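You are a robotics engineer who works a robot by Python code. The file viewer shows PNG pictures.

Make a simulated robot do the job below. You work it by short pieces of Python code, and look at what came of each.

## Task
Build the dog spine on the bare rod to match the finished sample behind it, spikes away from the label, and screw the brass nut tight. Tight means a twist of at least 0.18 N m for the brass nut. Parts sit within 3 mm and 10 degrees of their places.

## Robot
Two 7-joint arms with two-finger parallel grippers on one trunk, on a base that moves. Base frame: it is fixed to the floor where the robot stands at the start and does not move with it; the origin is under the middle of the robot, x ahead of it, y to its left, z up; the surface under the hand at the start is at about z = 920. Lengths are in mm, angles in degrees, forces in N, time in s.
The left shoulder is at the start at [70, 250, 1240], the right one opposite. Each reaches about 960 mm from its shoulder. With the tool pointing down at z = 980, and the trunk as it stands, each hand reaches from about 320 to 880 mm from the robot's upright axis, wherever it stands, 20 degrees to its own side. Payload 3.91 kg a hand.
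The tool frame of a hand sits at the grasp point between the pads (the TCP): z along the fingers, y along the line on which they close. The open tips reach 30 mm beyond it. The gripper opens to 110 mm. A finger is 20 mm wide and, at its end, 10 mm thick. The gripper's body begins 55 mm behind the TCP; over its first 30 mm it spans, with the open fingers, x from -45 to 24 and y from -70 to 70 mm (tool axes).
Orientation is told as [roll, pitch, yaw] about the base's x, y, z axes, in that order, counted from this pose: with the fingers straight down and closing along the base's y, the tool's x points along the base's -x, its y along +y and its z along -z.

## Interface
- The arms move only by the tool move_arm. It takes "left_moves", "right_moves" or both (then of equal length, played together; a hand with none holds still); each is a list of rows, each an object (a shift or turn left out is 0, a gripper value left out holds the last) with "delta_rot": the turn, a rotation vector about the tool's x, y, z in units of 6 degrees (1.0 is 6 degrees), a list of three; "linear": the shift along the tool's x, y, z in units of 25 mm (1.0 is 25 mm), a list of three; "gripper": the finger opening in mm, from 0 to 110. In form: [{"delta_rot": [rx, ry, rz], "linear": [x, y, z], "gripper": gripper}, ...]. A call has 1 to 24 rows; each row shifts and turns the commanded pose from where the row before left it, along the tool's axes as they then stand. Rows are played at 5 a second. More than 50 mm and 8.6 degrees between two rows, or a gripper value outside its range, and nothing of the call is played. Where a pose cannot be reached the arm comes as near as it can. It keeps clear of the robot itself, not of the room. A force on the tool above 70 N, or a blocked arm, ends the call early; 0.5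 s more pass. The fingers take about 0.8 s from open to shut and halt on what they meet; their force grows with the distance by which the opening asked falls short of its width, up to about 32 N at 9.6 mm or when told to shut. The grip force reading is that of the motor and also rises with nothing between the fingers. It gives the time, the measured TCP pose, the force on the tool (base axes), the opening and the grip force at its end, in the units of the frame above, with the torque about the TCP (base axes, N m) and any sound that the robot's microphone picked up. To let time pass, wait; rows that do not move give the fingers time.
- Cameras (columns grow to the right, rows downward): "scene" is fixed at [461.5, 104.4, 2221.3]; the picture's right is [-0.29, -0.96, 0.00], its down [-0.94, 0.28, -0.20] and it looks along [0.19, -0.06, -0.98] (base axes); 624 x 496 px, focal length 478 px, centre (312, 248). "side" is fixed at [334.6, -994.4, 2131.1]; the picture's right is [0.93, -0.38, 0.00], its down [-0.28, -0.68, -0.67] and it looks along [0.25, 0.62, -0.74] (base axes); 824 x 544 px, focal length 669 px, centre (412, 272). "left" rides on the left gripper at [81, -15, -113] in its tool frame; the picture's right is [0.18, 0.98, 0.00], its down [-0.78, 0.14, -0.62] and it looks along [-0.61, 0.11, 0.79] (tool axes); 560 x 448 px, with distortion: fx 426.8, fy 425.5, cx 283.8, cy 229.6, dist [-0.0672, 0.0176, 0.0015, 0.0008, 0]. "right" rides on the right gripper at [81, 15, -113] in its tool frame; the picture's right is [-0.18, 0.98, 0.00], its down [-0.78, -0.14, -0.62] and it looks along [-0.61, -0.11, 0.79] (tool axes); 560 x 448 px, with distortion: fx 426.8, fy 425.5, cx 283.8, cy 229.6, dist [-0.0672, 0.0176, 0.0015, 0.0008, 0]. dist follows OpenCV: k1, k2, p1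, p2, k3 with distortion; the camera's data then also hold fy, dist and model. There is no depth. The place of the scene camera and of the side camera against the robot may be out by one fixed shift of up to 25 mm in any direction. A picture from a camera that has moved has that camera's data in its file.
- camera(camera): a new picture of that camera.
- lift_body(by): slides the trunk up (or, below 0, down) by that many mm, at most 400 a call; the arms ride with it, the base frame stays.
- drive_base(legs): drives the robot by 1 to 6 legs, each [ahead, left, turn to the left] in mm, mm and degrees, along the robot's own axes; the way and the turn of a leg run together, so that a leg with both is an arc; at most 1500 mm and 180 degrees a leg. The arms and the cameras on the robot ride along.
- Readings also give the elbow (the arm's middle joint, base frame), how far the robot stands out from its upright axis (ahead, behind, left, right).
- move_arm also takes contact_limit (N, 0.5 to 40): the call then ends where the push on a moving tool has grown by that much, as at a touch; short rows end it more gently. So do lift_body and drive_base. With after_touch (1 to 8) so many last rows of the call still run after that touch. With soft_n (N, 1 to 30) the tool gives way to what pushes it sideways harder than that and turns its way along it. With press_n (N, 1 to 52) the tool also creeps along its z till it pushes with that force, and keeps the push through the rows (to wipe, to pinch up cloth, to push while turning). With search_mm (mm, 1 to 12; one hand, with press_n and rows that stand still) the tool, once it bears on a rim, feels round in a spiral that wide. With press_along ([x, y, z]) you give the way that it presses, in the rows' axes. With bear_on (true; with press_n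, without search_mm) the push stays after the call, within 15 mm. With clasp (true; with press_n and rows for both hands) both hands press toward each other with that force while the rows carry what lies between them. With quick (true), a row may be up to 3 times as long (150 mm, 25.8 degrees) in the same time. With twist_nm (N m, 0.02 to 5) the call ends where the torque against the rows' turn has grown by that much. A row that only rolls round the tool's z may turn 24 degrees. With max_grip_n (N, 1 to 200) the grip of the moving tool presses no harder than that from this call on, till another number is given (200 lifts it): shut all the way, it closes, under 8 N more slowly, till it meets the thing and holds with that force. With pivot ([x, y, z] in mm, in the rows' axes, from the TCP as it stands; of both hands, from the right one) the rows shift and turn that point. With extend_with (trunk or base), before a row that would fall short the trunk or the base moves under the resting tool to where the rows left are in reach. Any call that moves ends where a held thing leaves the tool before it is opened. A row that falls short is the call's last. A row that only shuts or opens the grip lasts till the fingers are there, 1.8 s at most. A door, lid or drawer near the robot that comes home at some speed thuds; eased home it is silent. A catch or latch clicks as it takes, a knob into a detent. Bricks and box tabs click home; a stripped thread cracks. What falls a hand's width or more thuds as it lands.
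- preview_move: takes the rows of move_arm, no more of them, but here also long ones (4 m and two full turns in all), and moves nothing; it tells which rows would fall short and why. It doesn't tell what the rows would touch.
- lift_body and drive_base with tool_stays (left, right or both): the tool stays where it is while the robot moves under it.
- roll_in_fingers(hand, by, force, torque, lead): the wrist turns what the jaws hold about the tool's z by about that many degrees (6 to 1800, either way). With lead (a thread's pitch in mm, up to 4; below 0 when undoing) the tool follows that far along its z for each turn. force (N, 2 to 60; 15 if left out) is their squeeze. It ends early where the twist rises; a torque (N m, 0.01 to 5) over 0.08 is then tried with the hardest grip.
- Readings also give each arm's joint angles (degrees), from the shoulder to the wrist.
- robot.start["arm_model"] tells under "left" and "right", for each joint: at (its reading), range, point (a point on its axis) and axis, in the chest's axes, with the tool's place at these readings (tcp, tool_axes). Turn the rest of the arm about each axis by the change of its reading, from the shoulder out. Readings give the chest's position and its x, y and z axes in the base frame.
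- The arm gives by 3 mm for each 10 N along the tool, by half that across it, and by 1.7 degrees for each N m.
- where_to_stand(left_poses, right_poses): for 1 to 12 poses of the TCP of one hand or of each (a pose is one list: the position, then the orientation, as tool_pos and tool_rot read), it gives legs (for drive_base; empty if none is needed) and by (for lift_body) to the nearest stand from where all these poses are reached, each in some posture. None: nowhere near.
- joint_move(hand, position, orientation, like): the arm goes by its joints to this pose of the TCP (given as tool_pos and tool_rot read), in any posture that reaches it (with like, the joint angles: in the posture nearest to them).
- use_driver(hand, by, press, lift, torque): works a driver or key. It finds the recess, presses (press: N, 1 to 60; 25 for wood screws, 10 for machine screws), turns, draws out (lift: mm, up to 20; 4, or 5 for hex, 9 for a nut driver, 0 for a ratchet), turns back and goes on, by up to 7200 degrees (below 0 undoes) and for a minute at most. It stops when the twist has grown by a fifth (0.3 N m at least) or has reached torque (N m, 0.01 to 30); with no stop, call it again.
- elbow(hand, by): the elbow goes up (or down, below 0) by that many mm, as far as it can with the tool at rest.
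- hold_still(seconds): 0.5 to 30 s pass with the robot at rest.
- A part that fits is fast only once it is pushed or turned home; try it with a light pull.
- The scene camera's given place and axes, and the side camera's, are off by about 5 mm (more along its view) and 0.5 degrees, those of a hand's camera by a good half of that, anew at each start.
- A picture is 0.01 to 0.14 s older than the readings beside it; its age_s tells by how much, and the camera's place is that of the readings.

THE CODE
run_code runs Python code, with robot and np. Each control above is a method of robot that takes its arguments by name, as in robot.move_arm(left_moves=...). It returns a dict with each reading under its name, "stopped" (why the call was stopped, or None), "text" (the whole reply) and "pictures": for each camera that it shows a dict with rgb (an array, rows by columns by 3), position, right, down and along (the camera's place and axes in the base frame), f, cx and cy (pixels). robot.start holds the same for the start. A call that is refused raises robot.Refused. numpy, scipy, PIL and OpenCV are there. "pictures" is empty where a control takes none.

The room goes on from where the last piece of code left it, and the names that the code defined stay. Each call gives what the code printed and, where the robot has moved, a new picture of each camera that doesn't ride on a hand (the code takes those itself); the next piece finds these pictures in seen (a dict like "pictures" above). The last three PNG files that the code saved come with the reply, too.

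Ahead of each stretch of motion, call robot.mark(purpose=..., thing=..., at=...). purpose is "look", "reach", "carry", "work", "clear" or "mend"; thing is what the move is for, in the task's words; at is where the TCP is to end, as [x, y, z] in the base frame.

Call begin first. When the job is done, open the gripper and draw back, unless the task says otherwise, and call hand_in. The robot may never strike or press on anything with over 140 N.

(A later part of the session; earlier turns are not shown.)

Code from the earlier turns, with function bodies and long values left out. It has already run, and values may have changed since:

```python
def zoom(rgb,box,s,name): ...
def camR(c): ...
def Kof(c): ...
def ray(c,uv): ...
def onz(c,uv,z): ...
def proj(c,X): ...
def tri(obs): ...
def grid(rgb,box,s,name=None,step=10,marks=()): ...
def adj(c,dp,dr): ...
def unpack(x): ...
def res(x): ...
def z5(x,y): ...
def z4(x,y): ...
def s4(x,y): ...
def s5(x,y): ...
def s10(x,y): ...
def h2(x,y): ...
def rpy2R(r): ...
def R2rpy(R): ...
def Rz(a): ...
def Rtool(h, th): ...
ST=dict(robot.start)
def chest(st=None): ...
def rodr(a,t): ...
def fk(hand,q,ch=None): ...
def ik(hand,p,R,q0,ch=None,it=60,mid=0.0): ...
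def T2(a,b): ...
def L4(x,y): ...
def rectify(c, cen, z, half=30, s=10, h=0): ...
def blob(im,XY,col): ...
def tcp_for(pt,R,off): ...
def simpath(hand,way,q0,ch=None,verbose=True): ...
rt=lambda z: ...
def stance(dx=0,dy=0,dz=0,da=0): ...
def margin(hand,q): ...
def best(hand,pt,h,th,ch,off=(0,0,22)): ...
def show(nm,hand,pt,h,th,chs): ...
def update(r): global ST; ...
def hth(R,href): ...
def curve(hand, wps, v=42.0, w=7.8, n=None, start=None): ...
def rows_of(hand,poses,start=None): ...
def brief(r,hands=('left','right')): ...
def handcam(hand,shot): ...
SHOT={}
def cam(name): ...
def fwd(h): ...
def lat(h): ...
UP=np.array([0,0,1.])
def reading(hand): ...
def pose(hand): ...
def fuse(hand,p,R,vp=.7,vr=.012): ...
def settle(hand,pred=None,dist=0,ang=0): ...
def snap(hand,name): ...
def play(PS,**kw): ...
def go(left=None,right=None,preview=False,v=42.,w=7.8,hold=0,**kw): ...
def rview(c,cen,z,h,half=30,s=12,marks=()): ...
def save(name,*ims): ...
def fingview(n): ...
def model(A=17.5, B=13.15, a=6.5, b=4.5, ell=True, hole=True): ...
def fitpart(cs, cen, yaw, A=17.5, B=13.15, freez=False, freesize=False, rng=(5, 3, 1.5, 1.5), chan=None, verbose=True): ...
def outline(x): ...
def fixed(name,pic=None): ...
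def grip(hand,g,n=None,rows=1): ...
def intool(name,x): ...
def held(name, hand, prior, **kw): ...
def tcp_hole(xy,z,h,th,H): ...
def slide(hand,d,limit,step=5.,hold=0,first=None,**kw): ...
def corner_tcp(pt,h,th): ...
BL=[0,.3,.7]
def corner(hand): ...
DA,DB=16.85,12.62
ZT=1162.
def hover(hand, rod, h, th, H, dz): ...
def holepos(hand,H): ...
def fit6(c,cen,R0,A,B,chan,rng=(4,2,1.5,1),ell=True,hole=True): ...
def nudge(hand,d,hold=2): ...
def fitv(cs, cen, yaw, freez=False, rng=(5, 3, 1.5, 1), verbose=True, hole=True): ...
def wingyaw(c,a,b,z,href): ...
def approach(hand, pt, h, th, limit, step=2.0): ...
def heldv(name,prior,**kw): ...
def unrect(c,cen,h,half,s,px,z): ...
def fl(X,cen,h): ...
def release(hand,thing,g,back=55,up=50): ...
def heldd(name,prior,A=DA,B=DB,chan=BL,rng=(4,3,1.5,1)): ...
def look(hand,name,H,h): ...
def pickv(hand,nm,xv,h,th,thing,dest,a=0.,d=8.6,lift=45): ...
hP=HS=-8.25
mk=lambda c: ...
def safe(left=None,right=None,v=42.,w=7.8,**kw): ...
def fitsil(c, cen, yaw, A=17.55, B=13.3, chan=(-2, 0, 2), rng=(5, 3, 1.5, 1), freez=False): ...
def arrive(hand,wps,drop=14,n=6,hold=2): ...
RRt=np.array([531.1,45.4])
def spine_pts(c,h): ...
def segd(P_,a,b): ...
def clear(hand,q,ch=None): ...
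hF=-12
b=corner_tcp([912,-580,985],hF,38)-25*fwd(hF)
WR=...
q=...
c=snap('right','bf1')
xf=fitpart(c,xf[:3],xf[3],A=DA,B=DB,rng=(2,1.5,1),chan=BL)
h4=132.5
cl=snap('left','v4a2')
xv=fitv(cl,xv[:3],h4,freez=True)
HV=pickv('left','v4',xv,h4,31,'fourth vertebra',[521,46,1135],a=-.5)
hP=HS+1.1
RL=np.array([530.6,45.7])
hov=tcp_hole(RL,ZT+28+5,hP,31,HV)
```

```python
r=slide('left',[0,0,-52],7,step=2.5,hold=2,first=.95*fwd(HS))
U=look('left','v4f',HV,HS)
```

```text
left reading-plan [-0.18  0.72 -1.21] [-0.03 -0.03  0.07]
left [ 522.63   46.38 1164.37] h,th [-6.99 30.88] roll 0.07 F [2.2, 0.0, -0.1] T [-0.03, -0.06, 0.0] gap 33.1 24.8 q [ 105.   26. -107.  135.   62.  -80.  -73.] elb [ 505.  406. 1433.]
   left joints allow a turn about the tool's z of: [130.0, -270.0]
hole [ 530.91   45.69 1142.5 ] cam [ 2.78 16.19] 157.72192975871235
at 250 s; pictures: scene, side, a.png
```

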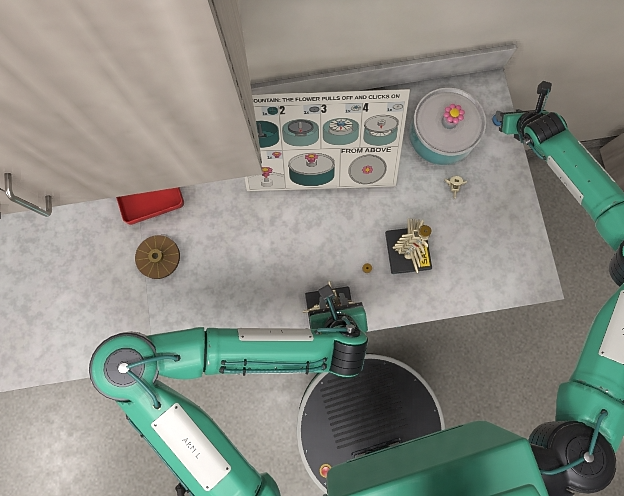

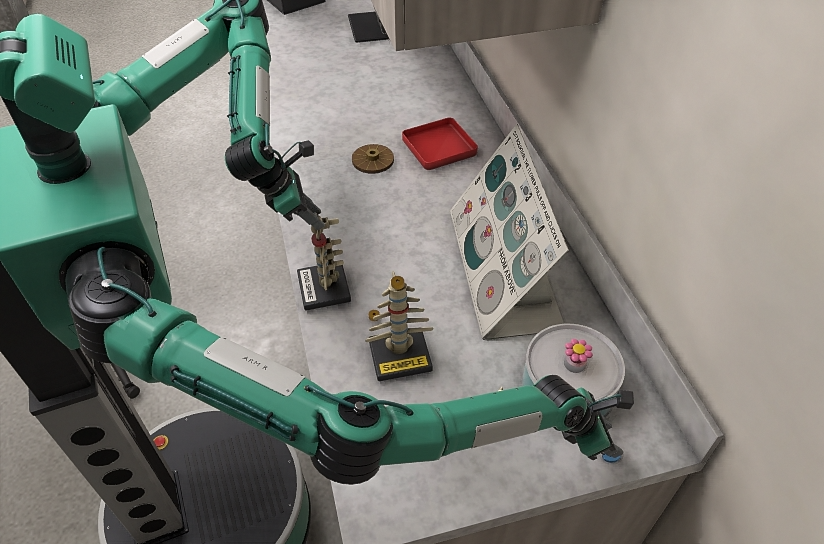

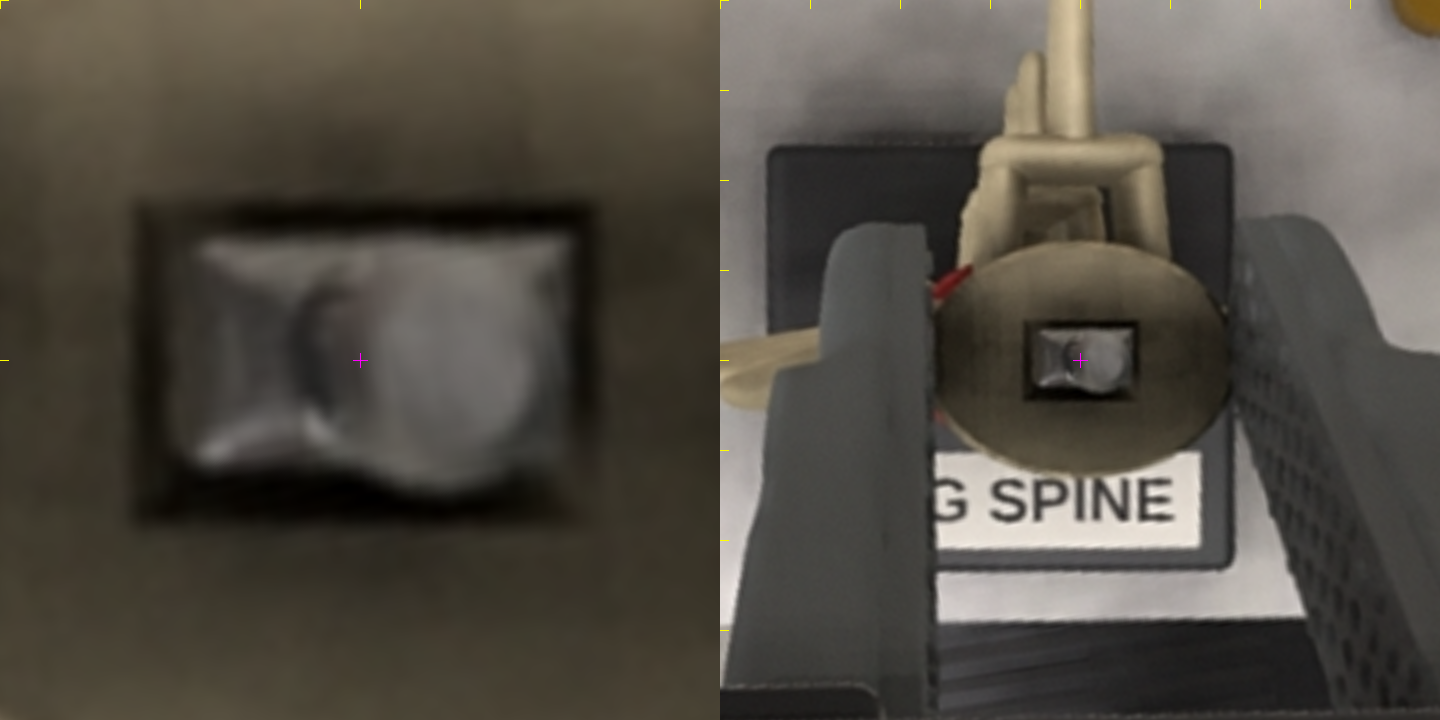

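```python
r=slide('left',[0,0,-31],9,step=4,first=.7*fwd(HS)); print(holepos('left',HV))
cn=tri([(cam('bn3'),h2(451,92)),(cam('v2h'),h2(941,143)),(cam('rd6'),h2(883,48)),(cam('bn2'),h2(353,95))]); print('nut',cn)
NUT=cn[0]
for h in range(-30,271,20):
    q0=np.array([97,-5,-131,84,104,-50,h-99.])
    q,ep,er,pts=ik('left',np.r_[NUT[:2],953.],Rtool(h,0),q0); print(h,q.round(0),round(ep),pts[3].round(0),clear('left',q).tolist())
```

```text
left reading-plan [0.3  0.87 2.74] [-0.3  -0.18 -0.12]
left [ 523.36   46.41 1134.02] h,th [-7.03 30.95] roll 0.16 F [1.4, -1.3, 6.3] T [-0.07, -0.13, -0.03] gap 33.1 25.3 q [ 102.   25. -109.  134.   57.  -80.  -72.] elb [ 506.  404. 1415.]
   left joints allow a turn about the tool's z of: [140.0, -270.0]
[ 531.68   45.72 1112.07]
nut (array([604.57, -83.02, 932.82]), [0.785479704865854, 2.2315197351183316, 2.604394692023259, 0.23624650925374022])
-30 [  97.   -5. -131.   84.  104.  -50. -129.] 0 [ 542.  197. 1378.] [[105.0, 35.0, 69.0, 73.0, 53.0, 164.0], [260.0, 28.0, 25.0, 36.0, 31.0, 49.0]]
-10 [  97.   -5. -131.   84.  104.  -50. -109.] 0 [ 542.  197. 1378.] [[105.0, 35.0, 69.0, 73.0, 52.0, 144.0], [260.0, 28.0, 25.0, 36.0, 15.0, 73.0]]
10 [  97.   -5. -131.   84.  104.  -50.  -89.] 0 [ 542.  197. 1378.] [[105.0, 35.0, 69.0, 73.0, 37.0, 119.0], [260.0, 28.0, 25.0, 36.0, 19.0, 95.0]]
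30 [  97.   -5. -131.   84.  104.  -50.  -69.] 0 [ 542.  197. 1378.] [[105.0, 35.0, 69.0, 73.0, 39.0, 90.0], [260.0, 28.0, 25.0, 36.0, 18.0, 113.0]]
50 [  97.   -5. -131.   84.  104.  -50.  -49.] 0 [ 542.  197. 1378.] [[105.0, 35.0, 69.0, 73.0, 50.0, 59.0], [260.0, 28.0, 25.0, 36.0, 8.0, 127.0]]
70 [  97.   -5. -131.   84.  104.  -50.  -29.] 0 [ 542.  197. 1378.] [[105.0, 35.0, 69.0, 73.0, 48.0, 28.0], [260.0, 28.0, 25.0, 36.0, 15.0, 136.0]]
90 [  97.   -5. -131.   84.  104.  -50.   -9.] 0 [ 542.  197. 1378.] [[105.0, 35.0, 69.0, 73.0, 47.0, 8.0], [260.0, 28.0, 25.0, 36.0, 27.0, 141.0]]
110 [  97.   -5. -131.   84.  104.  -50.   11.] 0 [ 542.  197. 1378.] [[106.0, 35.0, 69.0, 73.0, 61.0, 14.0], [260.0, 28.0, 25.0, 36.0, 31.0, 140.0]]
130 [  97.   -5. -131.   84.  104.  -50.   31.] 0 [ 542.  197. 1378.] [[106.0, 35.0, 69.0, 73.0, 77.0, 1.0], [260.0, 28.0, 25.0, 36.0, 25.0, 135.0]]
150 [  97.   -5. -131.   84.  104.  -50.   51.] 0 [ 542.  197. 1378.] [[105.0, 35.0, 69.0, 73.0, 69.0, 21.0], [260.0, 28.0, 25.0, 36.0, 11.0, 124.0]]
170 [  97.   -5. -131.   84.  104.  -50.   71.] 0 [ 542.  197. 1378.] [[105.0, 35.0, 69.0, 73.0, 63.0, 52.0], [260.0, 28.0, 25.0, 36.0, 11.0, 105.0]]
190 [  97.   -5. -131.   84.  104.  -50.   91.] 0 [ 542.  197. 1378.] [[105.0, 35.0, 69.0, 73.0, 55.0, 81.0], [260.0, 28.0, 25.0, 36.0, 19.0, 75.0]]
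210 [  97.   -5. -131.   84.  104.  -50.  111.] 0 [ 542.  197. 1378.] [[105.0, 35.0, 69.0, 73.0, 46.0, 108.0], [260.0, 28.0, 25.0, 36.0, 18.0, 44.0]]
230 [  97.   -5. -131.   84.  104.  -50.  131.] 0 [ 542.  197. 1378.] [[105.0, 35.0, 69.0, 73.0, 50.0, 132.0], [260.0, 28.0, 25.0, 36.0, 18.0, 16.0]]
250 [  97.   -5. -131.   84.  104.  -50.  151.] 0 [ 542.  197. 1378.] [[105.0, 35.0, 69.0, 73.0, 48.0, 152.0], [259.0, 28.0, 25.0, 36.0, 35.0, 3.0]]
270 [  97.   -5. -131.   84.  104.  -50.  171.] 0 [ 542.  197. 1378.] [[106.0, 35.0, 69.0, 73.0, 36.0, 168.0], [259.0, 28.0, 25.0, 36.0, 47.0, -19.0]]
at 252 s; pictures: scene, side
```

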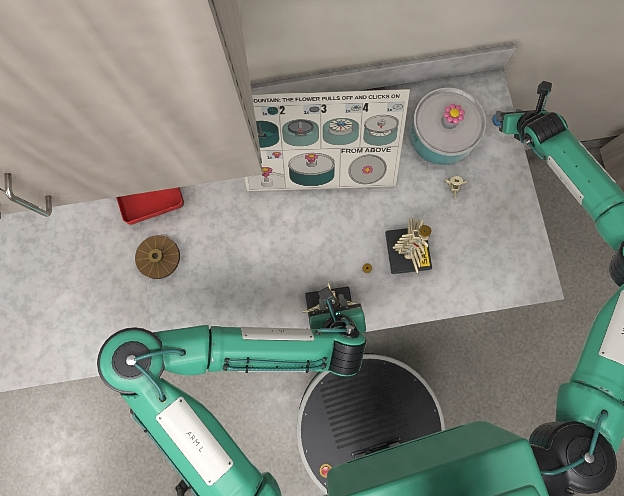

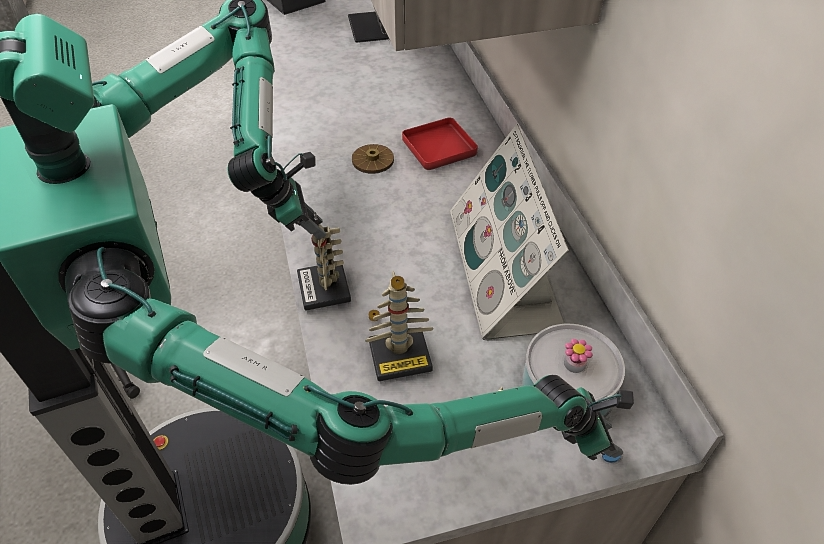

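```python
r=release('left','fourth vertebra',52,back=12,up=72)
hF=xf[3]-90; b=corner_tcp(np.r_[xf[:2],943],hF,38)
WL=[([545,150,1218],-12,18,None),([590,270,1215],-20,0,44)]
WR=[(b+18*UP-4*fwd(hF),hF,38,None),(b,hF,38,None)]
robot.mark(purpose='reach',thing='blue disc',at=(b-22*UP).tolist())
r=safe(WL,WR,hold=1)
c=snap('right','bf2'); zoom(c['rgb'],(0,0,560,320),2,'right.png')
xf=fitsil(c,xf[:3],xf[3],rng=(6,4,2,1.5)); xf=fitpart(c,xf[:3],xf[3],A=DA,B=DB,rng=(2,1.5,1),chan=BL)
save('a.png',rview(c,xf,xf[2],hF,35,10,outline(xf)))
```

```text
left [ 523.36   46.41 1134.02] h,th [-7.03 30.95] roll 0.16 F [-0.9, -0.2, 1.9] T [0.03, -0.03, 0.0] gap 52.2 0.1 q [ 102.   25. -109.  134.   57.  -80.  -72.] elb [ 506.  404. 1415.]
   left joints allow a turn about the tool's z of: [140.0, -270.0]
   left reading-plan [-2.15  0.43 -0.22] [ 0.27  0.12 -0.02]
left [ 510.9    47.98 1205.96] h,th [-7.03 30.9 ] roll -0.08 F [0.0, 0.1, -0.2] T [-0.04, -0.02, -0.02] gap 52.2 0.0 q [ 109.   26. -102.  136.   69.  -83.  -74.] elb [ 494.  412. 1458.]
   left joints allow a turn about the tool's z of: [110.0, -260.0]
   left reading-plan [-1.6  0.2 -0.8] [ 0.16  0.15 -0.2 ]
   right reading-plan [-1.13 -2.23  0.7 ] [ 0.08 -0.01 -0.23]
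left [ 589.21  270.1  1214.61] h,th [-20.13  -0.13] roll -0.07 F [-0.5, 0.6, -0.1] T [0.0, -0.01, 0.0] gap 44.1 0.0 q [ 110.   56. -105.  116.  101.  -87. -142.] elb [ 372.  576. 1421.]
right [ 899.2  -576.71  973.  ] h,th [-10.61  38.  ] roll -0.03 F [1.0, 0.2, 0.1] T [0.0, 0.0, -0.01] gap 43.7 0.1 q [ 74.  44. -99.  41. -90.  31.  12.] elb [ 435. -513. 1262.]
   left joints allow a turn about the tool's z of: [30.0, -320.0] | right joints allow a turn about the tool's z of: [160.0, -180.0]
fitsil [ 910.8  -577.6   926.     79.79] 0.11
fit [ 910.8  -577.65  926.     81.12   16.85   12.62    6.49    4.53] median resid 0.09
at 257 s; pictures: scene, side, right.png, a.png
```

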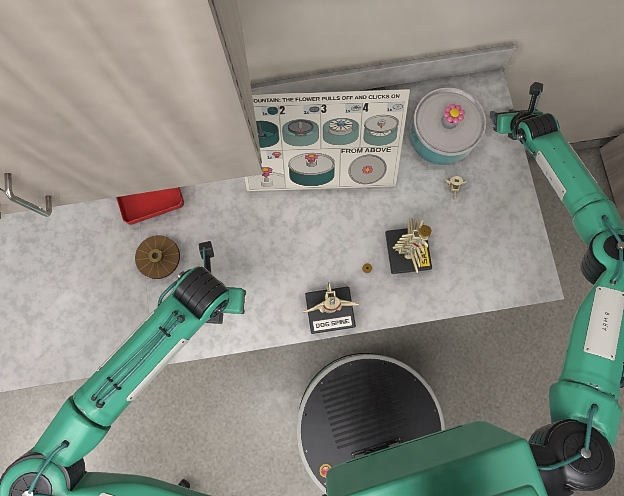

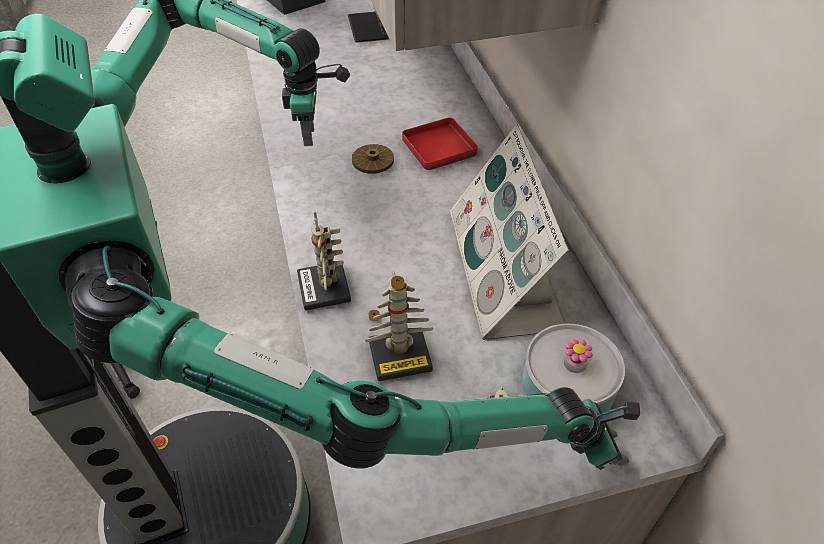

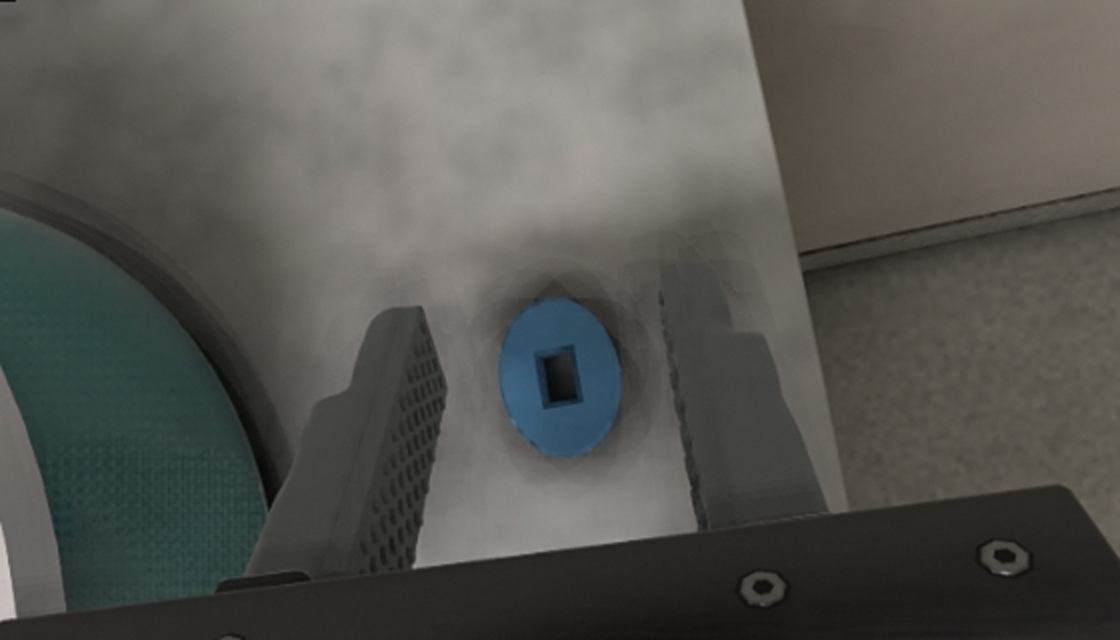

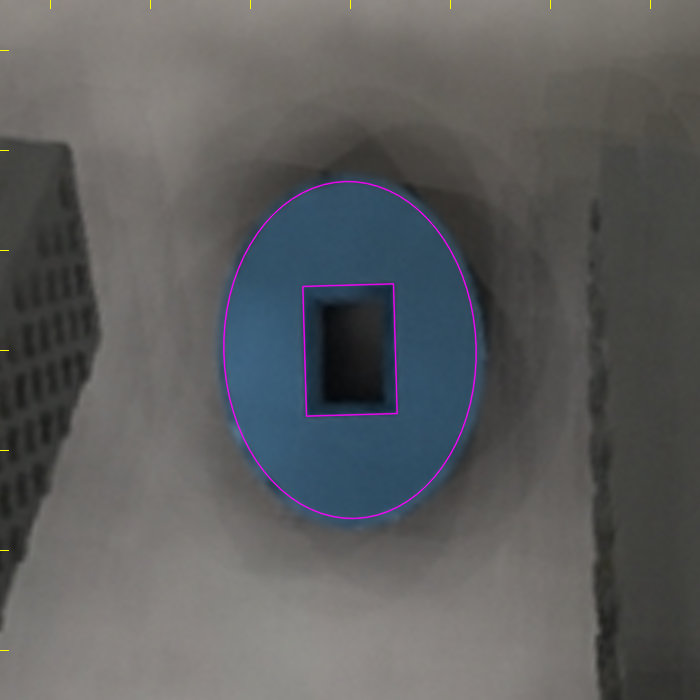

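```python
import inspect
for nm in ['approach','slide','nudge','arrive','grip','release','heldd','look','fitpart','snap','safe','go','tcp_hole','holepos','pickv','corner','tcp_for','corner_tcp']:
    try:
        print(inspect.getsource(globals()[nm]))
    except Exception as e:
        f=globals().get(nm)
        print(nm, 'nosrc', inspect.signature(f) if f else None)
print(xf,hF)
```

```text
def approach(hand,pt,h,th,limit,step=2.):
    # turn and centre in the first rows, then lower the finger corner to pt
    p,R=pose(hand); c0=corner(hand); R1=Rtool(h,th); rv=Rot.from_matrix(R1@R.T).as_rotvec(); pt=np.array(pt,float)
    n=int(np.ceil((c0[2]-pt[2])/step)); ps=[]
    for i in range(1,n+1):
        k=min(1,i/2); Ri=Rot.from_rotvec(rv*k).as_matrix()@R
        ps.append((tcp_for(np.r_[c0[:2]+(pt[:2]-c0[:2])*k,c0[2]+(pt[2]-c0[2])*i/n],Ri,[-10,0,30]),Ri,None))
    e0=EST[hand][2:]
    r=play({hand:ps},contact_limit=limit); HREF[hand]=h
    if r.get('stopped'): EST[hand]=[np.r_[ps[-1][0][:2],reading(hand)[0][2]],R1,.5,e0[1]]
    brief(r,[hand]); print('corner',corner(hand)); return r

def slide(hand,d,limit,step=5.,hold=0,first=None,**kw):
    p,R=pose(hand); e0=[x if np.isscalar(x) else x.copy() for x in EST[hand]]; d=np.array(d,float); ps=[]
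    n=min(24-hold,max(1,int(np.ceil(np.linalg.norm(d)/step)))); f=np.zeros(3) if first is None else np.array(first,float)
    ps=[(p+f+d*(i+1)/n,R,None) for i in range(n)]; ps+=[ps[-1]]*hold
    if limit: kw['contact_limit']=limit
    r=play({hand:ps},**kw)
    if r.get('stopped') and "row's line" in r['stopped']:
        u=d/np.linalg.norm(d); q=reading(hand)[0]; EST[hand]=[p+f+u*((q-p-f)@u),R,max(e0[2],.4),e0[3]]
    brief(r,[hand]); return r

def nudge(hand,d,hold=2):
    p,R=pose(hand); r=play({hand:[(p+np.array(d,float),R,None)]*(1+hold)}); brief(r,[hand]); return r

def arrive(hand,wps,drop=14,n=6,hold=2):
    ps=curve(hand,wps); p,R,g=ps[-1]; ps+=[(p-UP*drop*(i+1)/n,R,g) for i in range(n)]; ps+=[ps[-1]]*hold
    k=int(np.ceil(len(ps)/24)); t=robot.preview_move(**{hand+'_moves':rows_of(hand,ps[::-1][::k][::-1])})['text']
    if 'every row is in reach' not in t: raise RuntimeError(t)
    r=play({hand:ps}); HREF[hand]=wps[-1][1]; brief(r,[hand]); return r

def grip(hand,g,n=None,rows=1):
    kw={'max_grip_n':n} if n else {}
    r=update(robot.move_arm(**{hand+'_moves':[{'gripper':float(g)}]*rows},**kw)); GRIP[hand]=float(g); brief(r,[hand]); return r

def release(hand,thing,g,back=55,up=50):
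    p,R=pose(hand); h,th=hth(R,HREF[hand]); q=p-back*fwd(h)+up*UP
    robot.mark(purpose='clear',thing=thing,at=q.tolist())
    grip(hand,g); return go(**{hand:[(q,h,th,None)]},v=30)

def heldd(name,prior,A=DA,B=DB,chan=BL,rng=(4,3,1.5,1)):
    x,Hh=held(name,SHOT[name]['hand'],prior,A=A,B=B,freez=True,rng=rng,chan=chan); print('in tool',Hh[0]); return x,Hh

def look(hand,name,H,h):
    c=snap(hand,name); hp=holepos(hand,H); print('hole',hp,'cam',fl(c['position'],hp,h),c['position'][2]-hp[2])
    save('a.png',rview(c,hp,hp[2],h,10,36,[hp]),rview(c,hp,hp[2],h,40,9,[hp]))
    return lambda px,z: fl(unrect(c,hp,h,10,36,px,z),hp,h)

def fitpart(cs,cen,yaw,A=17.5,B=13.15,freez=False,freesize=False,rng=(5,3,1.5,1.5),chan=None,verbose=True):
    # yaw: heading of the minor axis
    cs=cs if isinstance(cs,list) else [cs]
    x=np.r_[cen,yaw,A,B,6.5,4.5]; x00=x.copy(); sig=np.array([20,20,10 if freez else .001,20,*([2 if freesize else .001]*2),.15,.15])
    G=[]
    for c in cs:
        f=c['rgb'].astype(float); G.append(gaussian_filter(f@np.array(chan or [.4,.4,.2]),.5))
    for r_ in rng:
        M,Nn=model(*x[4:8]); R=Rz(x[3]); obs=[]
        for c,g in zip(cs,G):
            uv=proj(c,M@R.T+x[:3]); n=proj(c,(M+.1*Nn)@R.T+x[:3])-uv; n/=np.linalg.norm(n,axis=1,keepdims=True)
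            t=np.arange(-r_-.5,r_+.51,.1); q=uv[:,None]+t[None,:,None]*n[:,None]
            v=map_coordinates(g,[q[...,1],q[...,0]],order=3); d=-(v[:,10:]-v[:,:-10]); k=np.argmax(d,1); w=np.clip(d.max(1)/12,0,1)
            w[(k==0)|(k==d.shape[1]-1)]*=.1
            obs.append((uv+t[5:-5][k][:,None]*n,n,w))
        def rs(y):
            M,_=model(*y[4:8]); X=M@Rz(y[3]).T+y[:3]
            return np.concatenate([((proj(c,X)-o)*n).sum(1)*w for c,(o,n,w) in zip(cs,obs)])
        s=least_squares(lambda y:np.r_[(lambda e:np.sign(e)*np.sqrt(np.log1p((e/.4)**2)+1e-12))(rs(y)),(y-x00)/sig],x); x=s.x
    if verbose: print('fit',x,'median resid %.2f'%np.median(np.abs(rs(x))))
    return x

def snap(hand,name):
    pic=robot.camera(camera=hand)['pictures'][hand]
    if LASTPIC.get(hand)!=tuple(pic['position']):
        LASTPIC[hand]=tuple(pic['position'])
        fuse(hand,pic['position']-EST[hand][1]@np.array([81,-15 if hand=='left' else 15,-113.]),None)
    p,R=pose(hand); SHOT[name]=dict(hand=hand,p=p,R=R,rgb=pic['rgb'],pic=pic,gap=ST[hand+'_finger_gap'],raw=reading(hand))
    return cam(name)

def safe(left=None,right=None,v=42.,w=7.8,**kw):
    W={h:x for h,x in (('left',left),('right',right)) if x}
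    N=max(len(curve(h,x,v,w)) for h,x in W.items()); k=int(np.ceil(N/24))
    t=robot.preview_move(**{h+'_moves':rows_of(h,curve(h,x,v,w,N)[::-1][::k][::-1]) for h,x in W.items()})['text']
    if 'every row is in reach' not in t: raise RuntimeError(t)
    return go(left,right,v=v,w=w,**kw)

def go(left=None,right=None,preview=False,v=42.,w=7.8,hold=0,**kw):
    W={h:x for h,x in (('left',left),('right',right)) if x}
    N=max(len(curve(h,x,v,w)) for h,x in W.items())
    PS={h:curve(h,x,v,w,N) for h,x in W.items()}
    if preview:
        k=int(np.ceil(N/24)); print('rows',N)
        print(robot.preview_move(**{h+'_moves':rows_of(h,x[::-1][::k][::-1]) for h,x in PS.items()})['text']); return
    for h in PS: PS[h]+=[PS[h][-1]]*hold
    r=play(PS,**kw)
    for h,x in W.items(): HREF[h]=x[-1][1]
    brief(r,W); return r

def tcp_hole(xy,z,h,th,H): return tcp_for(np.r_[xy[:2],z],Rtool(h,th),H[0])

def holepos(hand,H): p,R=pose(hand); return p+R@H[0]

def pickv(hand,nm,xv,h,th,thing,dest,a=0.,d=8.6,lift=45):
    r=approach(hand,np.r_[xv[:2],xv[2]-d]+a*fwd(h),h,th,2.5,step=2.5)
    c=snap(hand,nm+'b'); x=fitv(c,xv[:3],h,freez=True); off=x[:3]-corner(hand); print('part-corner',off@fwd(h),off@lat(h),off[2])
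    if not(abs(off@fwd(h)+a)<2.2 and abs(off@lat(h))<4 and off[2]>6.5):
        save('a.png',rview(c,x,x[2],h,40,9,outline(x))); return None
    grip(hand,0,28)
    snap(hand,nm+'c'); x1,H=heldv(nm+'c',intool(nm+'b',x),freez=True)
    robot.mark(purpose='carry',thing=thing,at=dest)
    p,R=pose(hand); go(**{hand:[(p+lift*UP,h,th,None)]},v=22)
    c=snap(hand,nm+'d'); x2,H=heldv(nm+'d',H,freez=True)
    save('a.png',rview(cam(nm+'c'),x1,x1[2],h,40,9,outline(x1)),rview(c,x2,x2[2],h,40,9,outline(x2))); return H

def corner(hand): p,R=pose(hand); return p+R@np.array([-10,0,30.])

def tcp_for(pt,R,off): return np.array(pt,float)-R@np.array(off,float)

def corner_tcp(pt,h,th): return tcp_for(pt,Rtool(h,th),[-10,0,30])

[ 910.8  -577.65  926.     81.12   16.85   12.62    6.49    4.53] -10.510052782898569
at 257 s; pictures: none, as the robot has not moved
```

```python
hF=-9.5
robot.mark(purpose='reach',thing='blue disc',at=corner_tcp(np.r_[xf[:2],920],hF,38).tolist())
r=approach('right',np.r_[xf[:2],917]-.5*fwd(hF),hF,38,3,step=2.5)
c=snap('right','f2'); x=fitpart(c,np.r_[xf[:2],926],xf[3],A=DA,B=DB,chan=BL); off=x[:3]-corner('right'); print('disc-corner',off@fwd(hF),off@lat(hF),off[2])
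save('a.png',rview(c,x,x[2],hF,40,9,outline(x)),c['rgb'])
```

```text
STOPPED: stopped in row 11 (right hand): the force on the tool changed by as much as was asked; the commanded pose now lies on the row's line, as far along as the tool got
right [ 899.86 -575.82  949.4 ] h,th [-9.5 38. ] roll 0.00 F [0.4, -0.3, 2.2] T [-0.07, -0.01, 0.0] gap 43.7 0.0 q [ 71.  42. -96.  36. -87.  30.   6.] elb [ 442. -498. 1242.]
   right joints allow a turn about the tool's z of: [170.0, -170.0] | stopped in row 11 (right hand): the force on the tool changed by as much as was asked; the commanded pose now lies on the row's line, as far along as the tool got
corner [ 910.31 -577.57  919.6 ]
fit [ 911.43 -578.71  926.     79.04   16.85   12.62    6.08    4.51] median resid 0.20
disc-corner 1.1599788489110754 -0.5703345872227098 5.819356548512133
Traceback (most recent call last):
  File "code93", line 5, in <module>
    save('a.png',rview(c,x,x[2],hF,40,9,outline(x)),c['rgb'])
    ~~~~^^^^^^^^^^^^^^^^^^^^^^^^^^^^^^^^^^^^^^^^^^^^^^^^^^^^^
  File "code14", line 12, in save
    def save(name,*ims): Image.fromarray(np.hstack(ims)).save(name)
                                         ~~~~~~~~~^^^^^
ValueError: all the input array dimensions except for the concatenation axis must match exactly, but along dimension 0, the array at index 0 has size 720 and the array at index 1 has size 448
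at 260 s; pictures: scene, side
```

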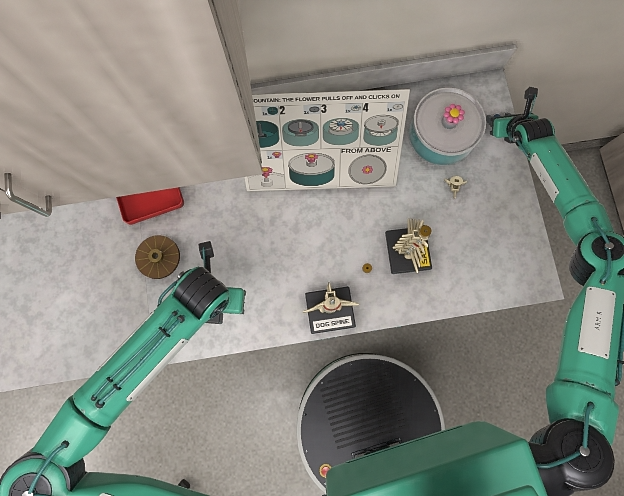

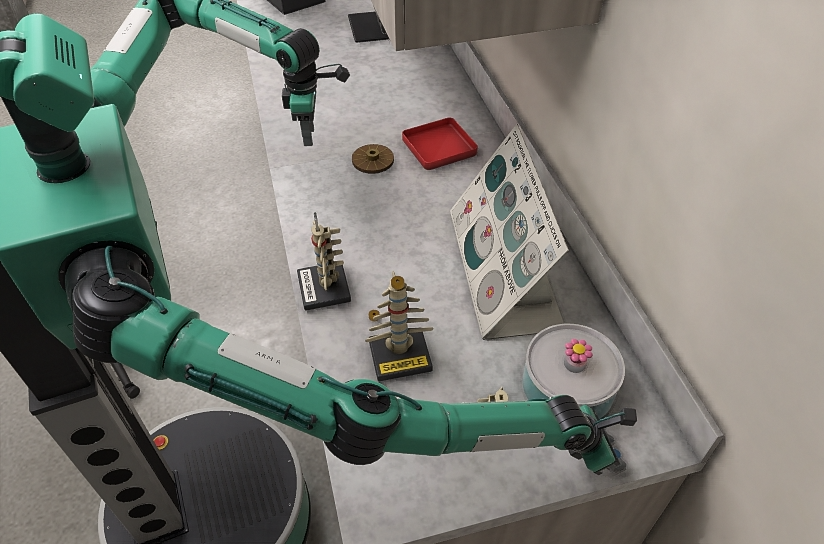

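```python
save('a.png',rview(c,x,x[2],hF,40,9,outline(x)),rview(c,x,x[2],hF,20,18)); save('b.png',c['rgb'])
```

```text
at 260 s; pictures: a.png, b.png
```

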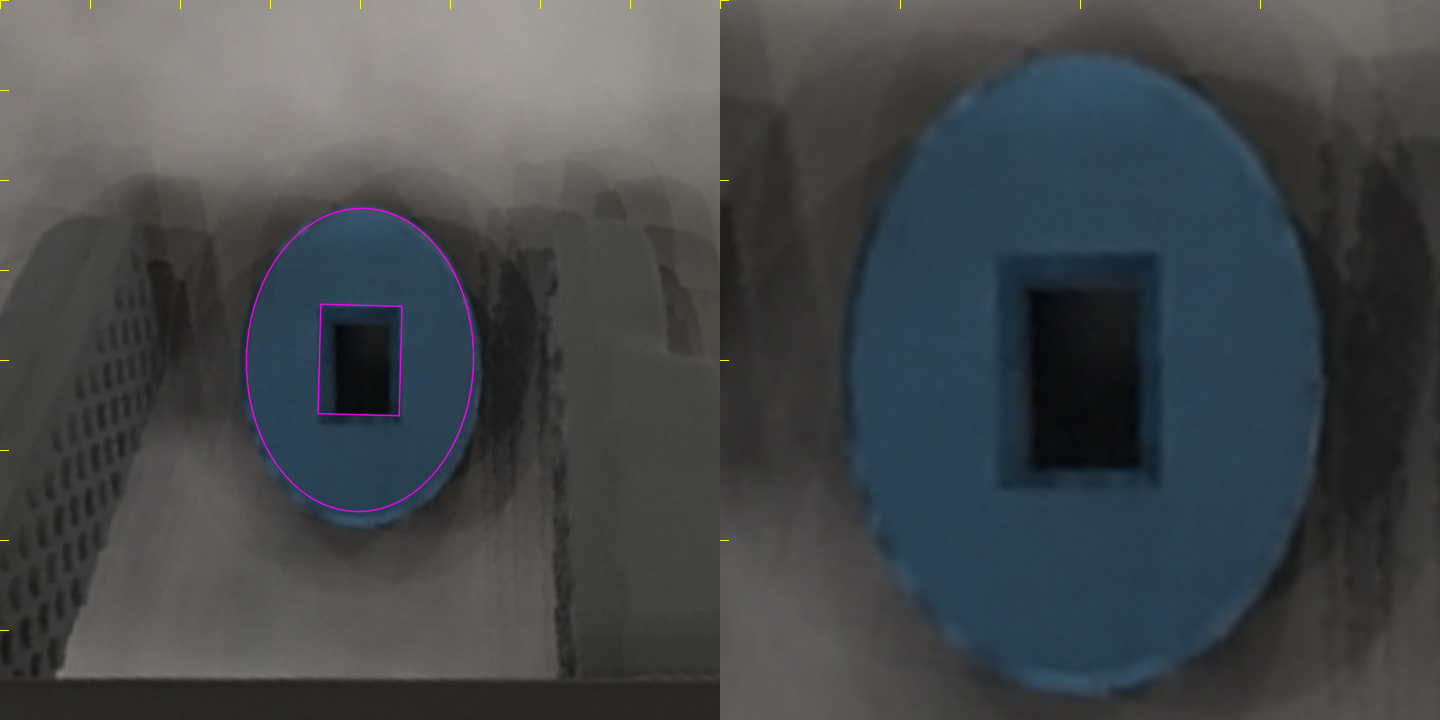

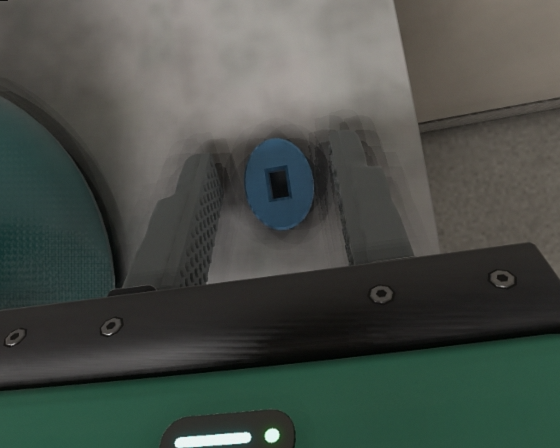

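```python
print(list(SHOT.keys()))
x2=fitpart(c,np.r_[x[:2]-.7*fwd(hF)[:2],926],80.5,A=17.5,B=13.15,chan=BL,freesize=True); off=x2[:3]-corner('right'); print('disc-corner',off@fwd(hF),off@lat(hF),off[2])
x3=fitpart(c,np.r_[x[:2]-.7*fwd(hF)[:2],926],80.5,A=DA,B=DB,chan=BL,freez=True); off=x3[:3]-corner('right'); print('disc-corner',off@fwd(hF),off@lat(hF),off[2])
save('a.png',rview(c,x2,x2[2],hF,20,18,outline(x2)),rview(c,x3,x3[2],hF,20,18,outline(x3)))
```

```text
['startleft', 'startright', 'dleft', 'dright', 'sac1', 'br1', 'sac2', 'sac3', 'sac4', 'sac5', 'sac6', 'sac7', 'sac8', 'sac9', 'sac10', 'sac11', 'br2', 'v1a', 'br3', 'br4', 'br5', 'br6', 'br7', 'br8', 'br9', 'br10', 'br11', 'br12', 'br13', 'v1b', 'bn1', 'v1c', 'v1d', 'v1e', 'v1f', 'v1g', 'v1h', 'v1i', 'v1j', 'bl1', 'bl2', 'bl3', 'bl4', 'bl5', 'bl6', 'bl7', 'bl8', 'bl9', 'bl10', 'v2a', 'v2b', 'v2c', 'v2d', 'v2e', 'v2f', 'v2g', 'v2h', 'bn2', 'v4a', 'bn3', 'bn4', 'bn5', 'bn6', 'bn7', 'bn8', 'bn9', 'bn10', 'bn11', 'v3a', 'v3b', 'v3c', 'v3d', 'v3e', 'v3f', 'v3g', 'rd1', 'rd2', 'rd3', 'rd4', 'rd5', 'rd6', 'bf1', 'v4a2', 'v4b', 'v4c', 'v4d', 'v4e', 'v4f', 'bf2', 'f2']
fit [ 910.65 -578.94  926.     81.95   17.71   13.05    6.54    4.19] median resid 0.19
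disc-corner 0.43236874006944676 -0.9217669496608313 5.819351525641764
fit [ 909.57 -579.39  934.27   81.4    16.85   12.62    6.3     4.31] median resid 0.18
disc-corner -0.566887350864084 -1.5471536084873956 14.08635864758503
at 260 s; pictures: a.png
```

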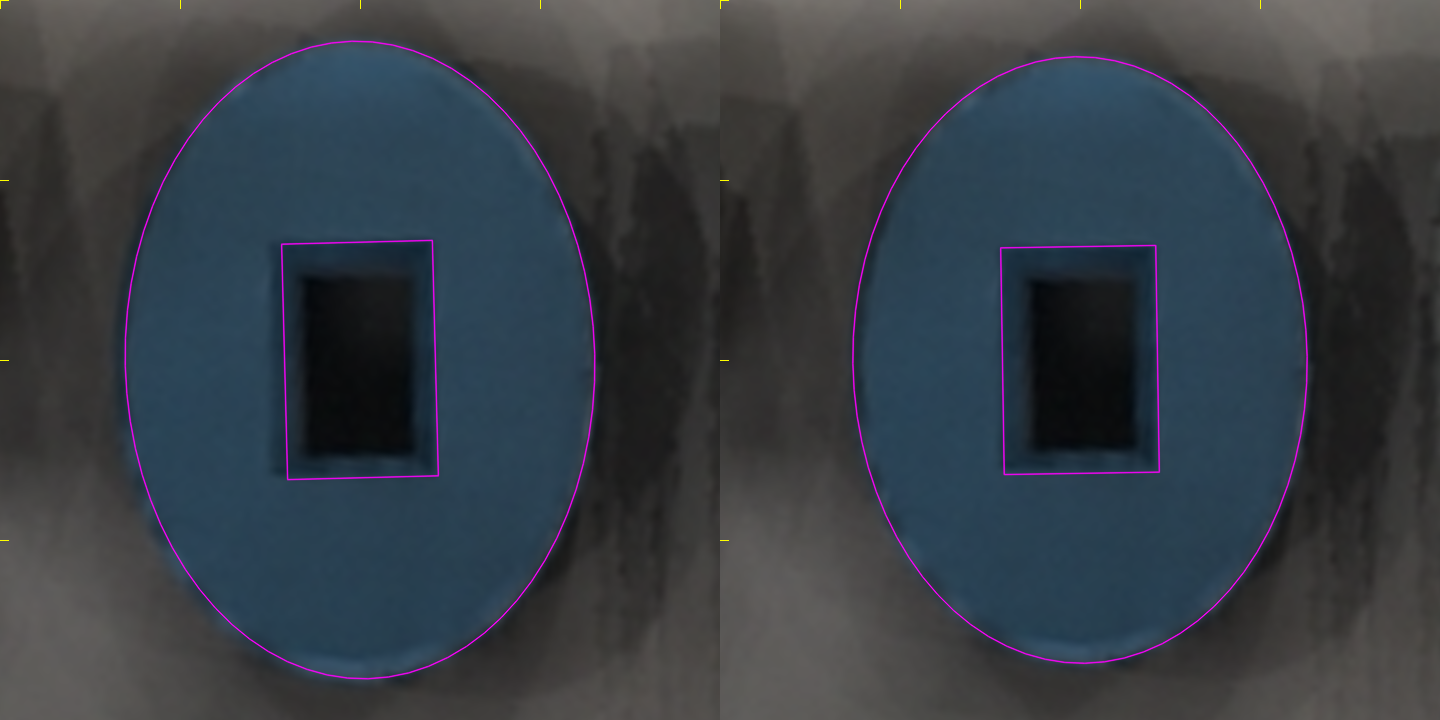

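```python
for nm in ['br2','br3','br4','br5','br6','bl1','bl2','bl3','bl4','bn2','bn3','bn4','bn5','rd1','rd2','rd3','bf1','bf2','f2']:
    s=SHOT[nm]; cz=s['p']+s['R']@np.array([-10,0,30.]); print(nm,s['hand'],'corner',cz,'gap',s['gap'],'h,th',np.round(hth(s['R'],0),1))
ims=[SHOT[n]['rgb'] for n in ['br3','bl2','bn3','rd2']]
save('a.png',*ims)
```

```text
br2 right corner [ 570.83 -306.15  935.76] gap 45.9 h,th [115.3  44. ]
br3 right corner [ 571.29 -306.94  920.53] gap 45.9 h,th [115.3  44. ]
br4 right corner [ 571.36 -307.15  920.45] gap 25.7 h,th [115.3  44. ]
br5 right corner [ 574.4  -312.33  960.48] gap 25.7 h,th [115.3  44. ]
br6 right corner [ 533.03   42.09 1176.5 ] gap 25.7 h,th [81.7 43.9]
bl1 left corner [565.09 394.4  943.93] gap 51.9 h,th [155.4  33. ]
bl2 left corner [566.95 392.92 920.22] gap 51.9 h,th [157.4  33. ]
bl3 left corner [566.61 392.78 920.31] gap 34.3 h,th [157.4  33. ]
bl4 left corner [566.83 392.73 965.4 ] gap 34.3 h,th [157.4  33.1]
bn2 right corner [ 509.96 -130.76 1009.67] gap 52.4 h,th [-4.6 32.7]
bn3 right corner [542.33 -92.36 942.28] gap 52.4 h,th [-4.6 32.1]
bn4 right corner [541.6  -90.48 920.6 ] gap 52.4 h,th [-5.1 32. ]
bn5 right corner [540.95 -99.02 965.17] gap 34.6 h,th [-5.1 32. ]
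rd1 right corner [ 512.74 -469.86  944.19] gap 59.9 h,th [16.5 30.9]
rd2 right corner [ 511.12 -466.86  920.03] gap 59.9 h,th [17.6 31. ]
rd3 right corner [ 510.68 -467.32  965.41] gap 41.6 h,th [17.6 31.1]
bf1 right corner [ 889.05 -574.96  983.54] gap 43.7 h,th [-12.   37.9]
bf2 right corner [ 909.46 -579.27  943.09] gap 43.7 h,th [-10.6  38. ]
f2 right corner [ 910.38 -577.96  920.18] gap 43.7 h,th [-9.5 38. ]
at 260 s; pictures: none, as the robot has not moved
```

```python
ims=[]
for nm in ['br3','bl2','bn4','f2']:
    s=SHOT[nm]; cz=s['p']+s['R']@np.array([-10,0,30.]); h=hth(s['R'],0)[0]
    ims.append(rview(cam(nm),np.r_[cz[:2],926],926,h,25,10))
save('a.png',*ims)
```

```text
at 260 s; pictures: a.png
```

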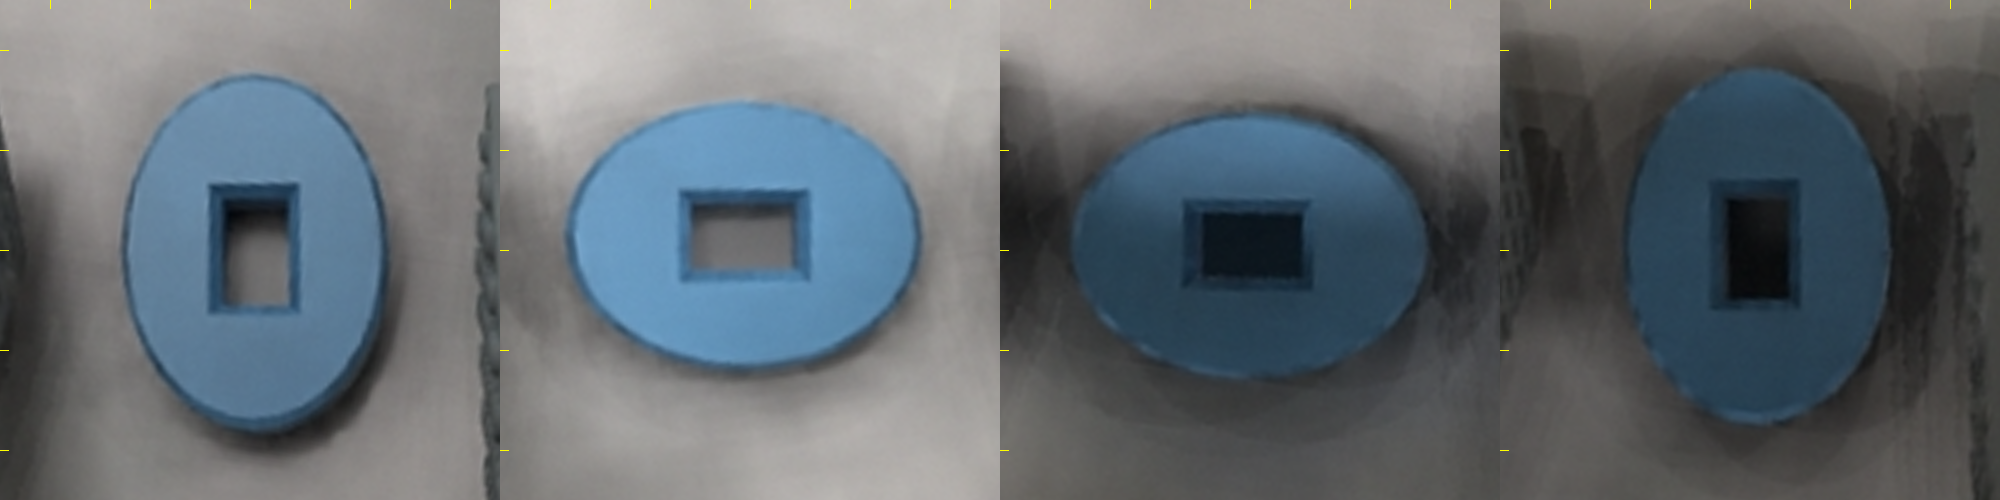

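```python
grip('right',0,28)
snap('right','f3'); x1,Hf=heldd('f3',intool('f2',np.r_[x2[:3],80.5,x2[4:]]),A=17.7,B=13.15,rng=(3,2,1.5,1))
robot.mark(purpose='carry',thing='blue disc',at=tcp_hole(RRt,1119,81.75,38,Hf).tolist())
p,R=pose('right'); go(right=[(p+45*UP,hF,38,None)],v=22)
c=snap('right','f4'); x4,Hf4=heldd('f4',Hf,A=17.7,B=13.15,rng=(3,2,1.5,1))
save('a.png',rview(cam('f3'),x1,x1[2],hF,25,14,outline(x1)),rview(c,x4,x4[2],hF,25,14,outline(x4)))
```

```text
right [ 899.94 -576.21  949.98] h,th [-9.5 38. ] roll 0.00 F [0.7, 0.3, 2.4] T [0.0, 0.0, 0.02] gap 25.4 24.7 q [ 71.  42. -96.  36. -87.  30.   6.] elb [ 442. -498. 1242.]
   right joints allow a turn about the tool's z of: [170.0, -170.0]
fit [ 910.86 -577.7   926.86   80.71   17.7    13.15    6.52    4.45] median resid 0.09
in tool [-5.58 -0.03 25.13]
   right reading-plan [-1.44  0.4  -1.1 ] [0.05 0.3  0.1 ]
right [ 899.56 -575.8   994.81] h,th [-9.47 37.9 ] roll 0.00 F [-0.6, 0.1, -0.8] T [0.02, -0.03, -0.05] gap 25.5 25.0 q [ 76.  45. -98.  43. -91.  33.  12.] elb [ 433. -520. 1269.]
   right joints allow a turn about the tool's z of: [160.0, -180.0]
fit [ 909.79 -577.72  976.96   81.03   17.7    13.15    6.27    4.33] median resid 0.07
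in tool [-2.48  0.41 20.23]
at 263 s; pictures: scene, side, a.png
```

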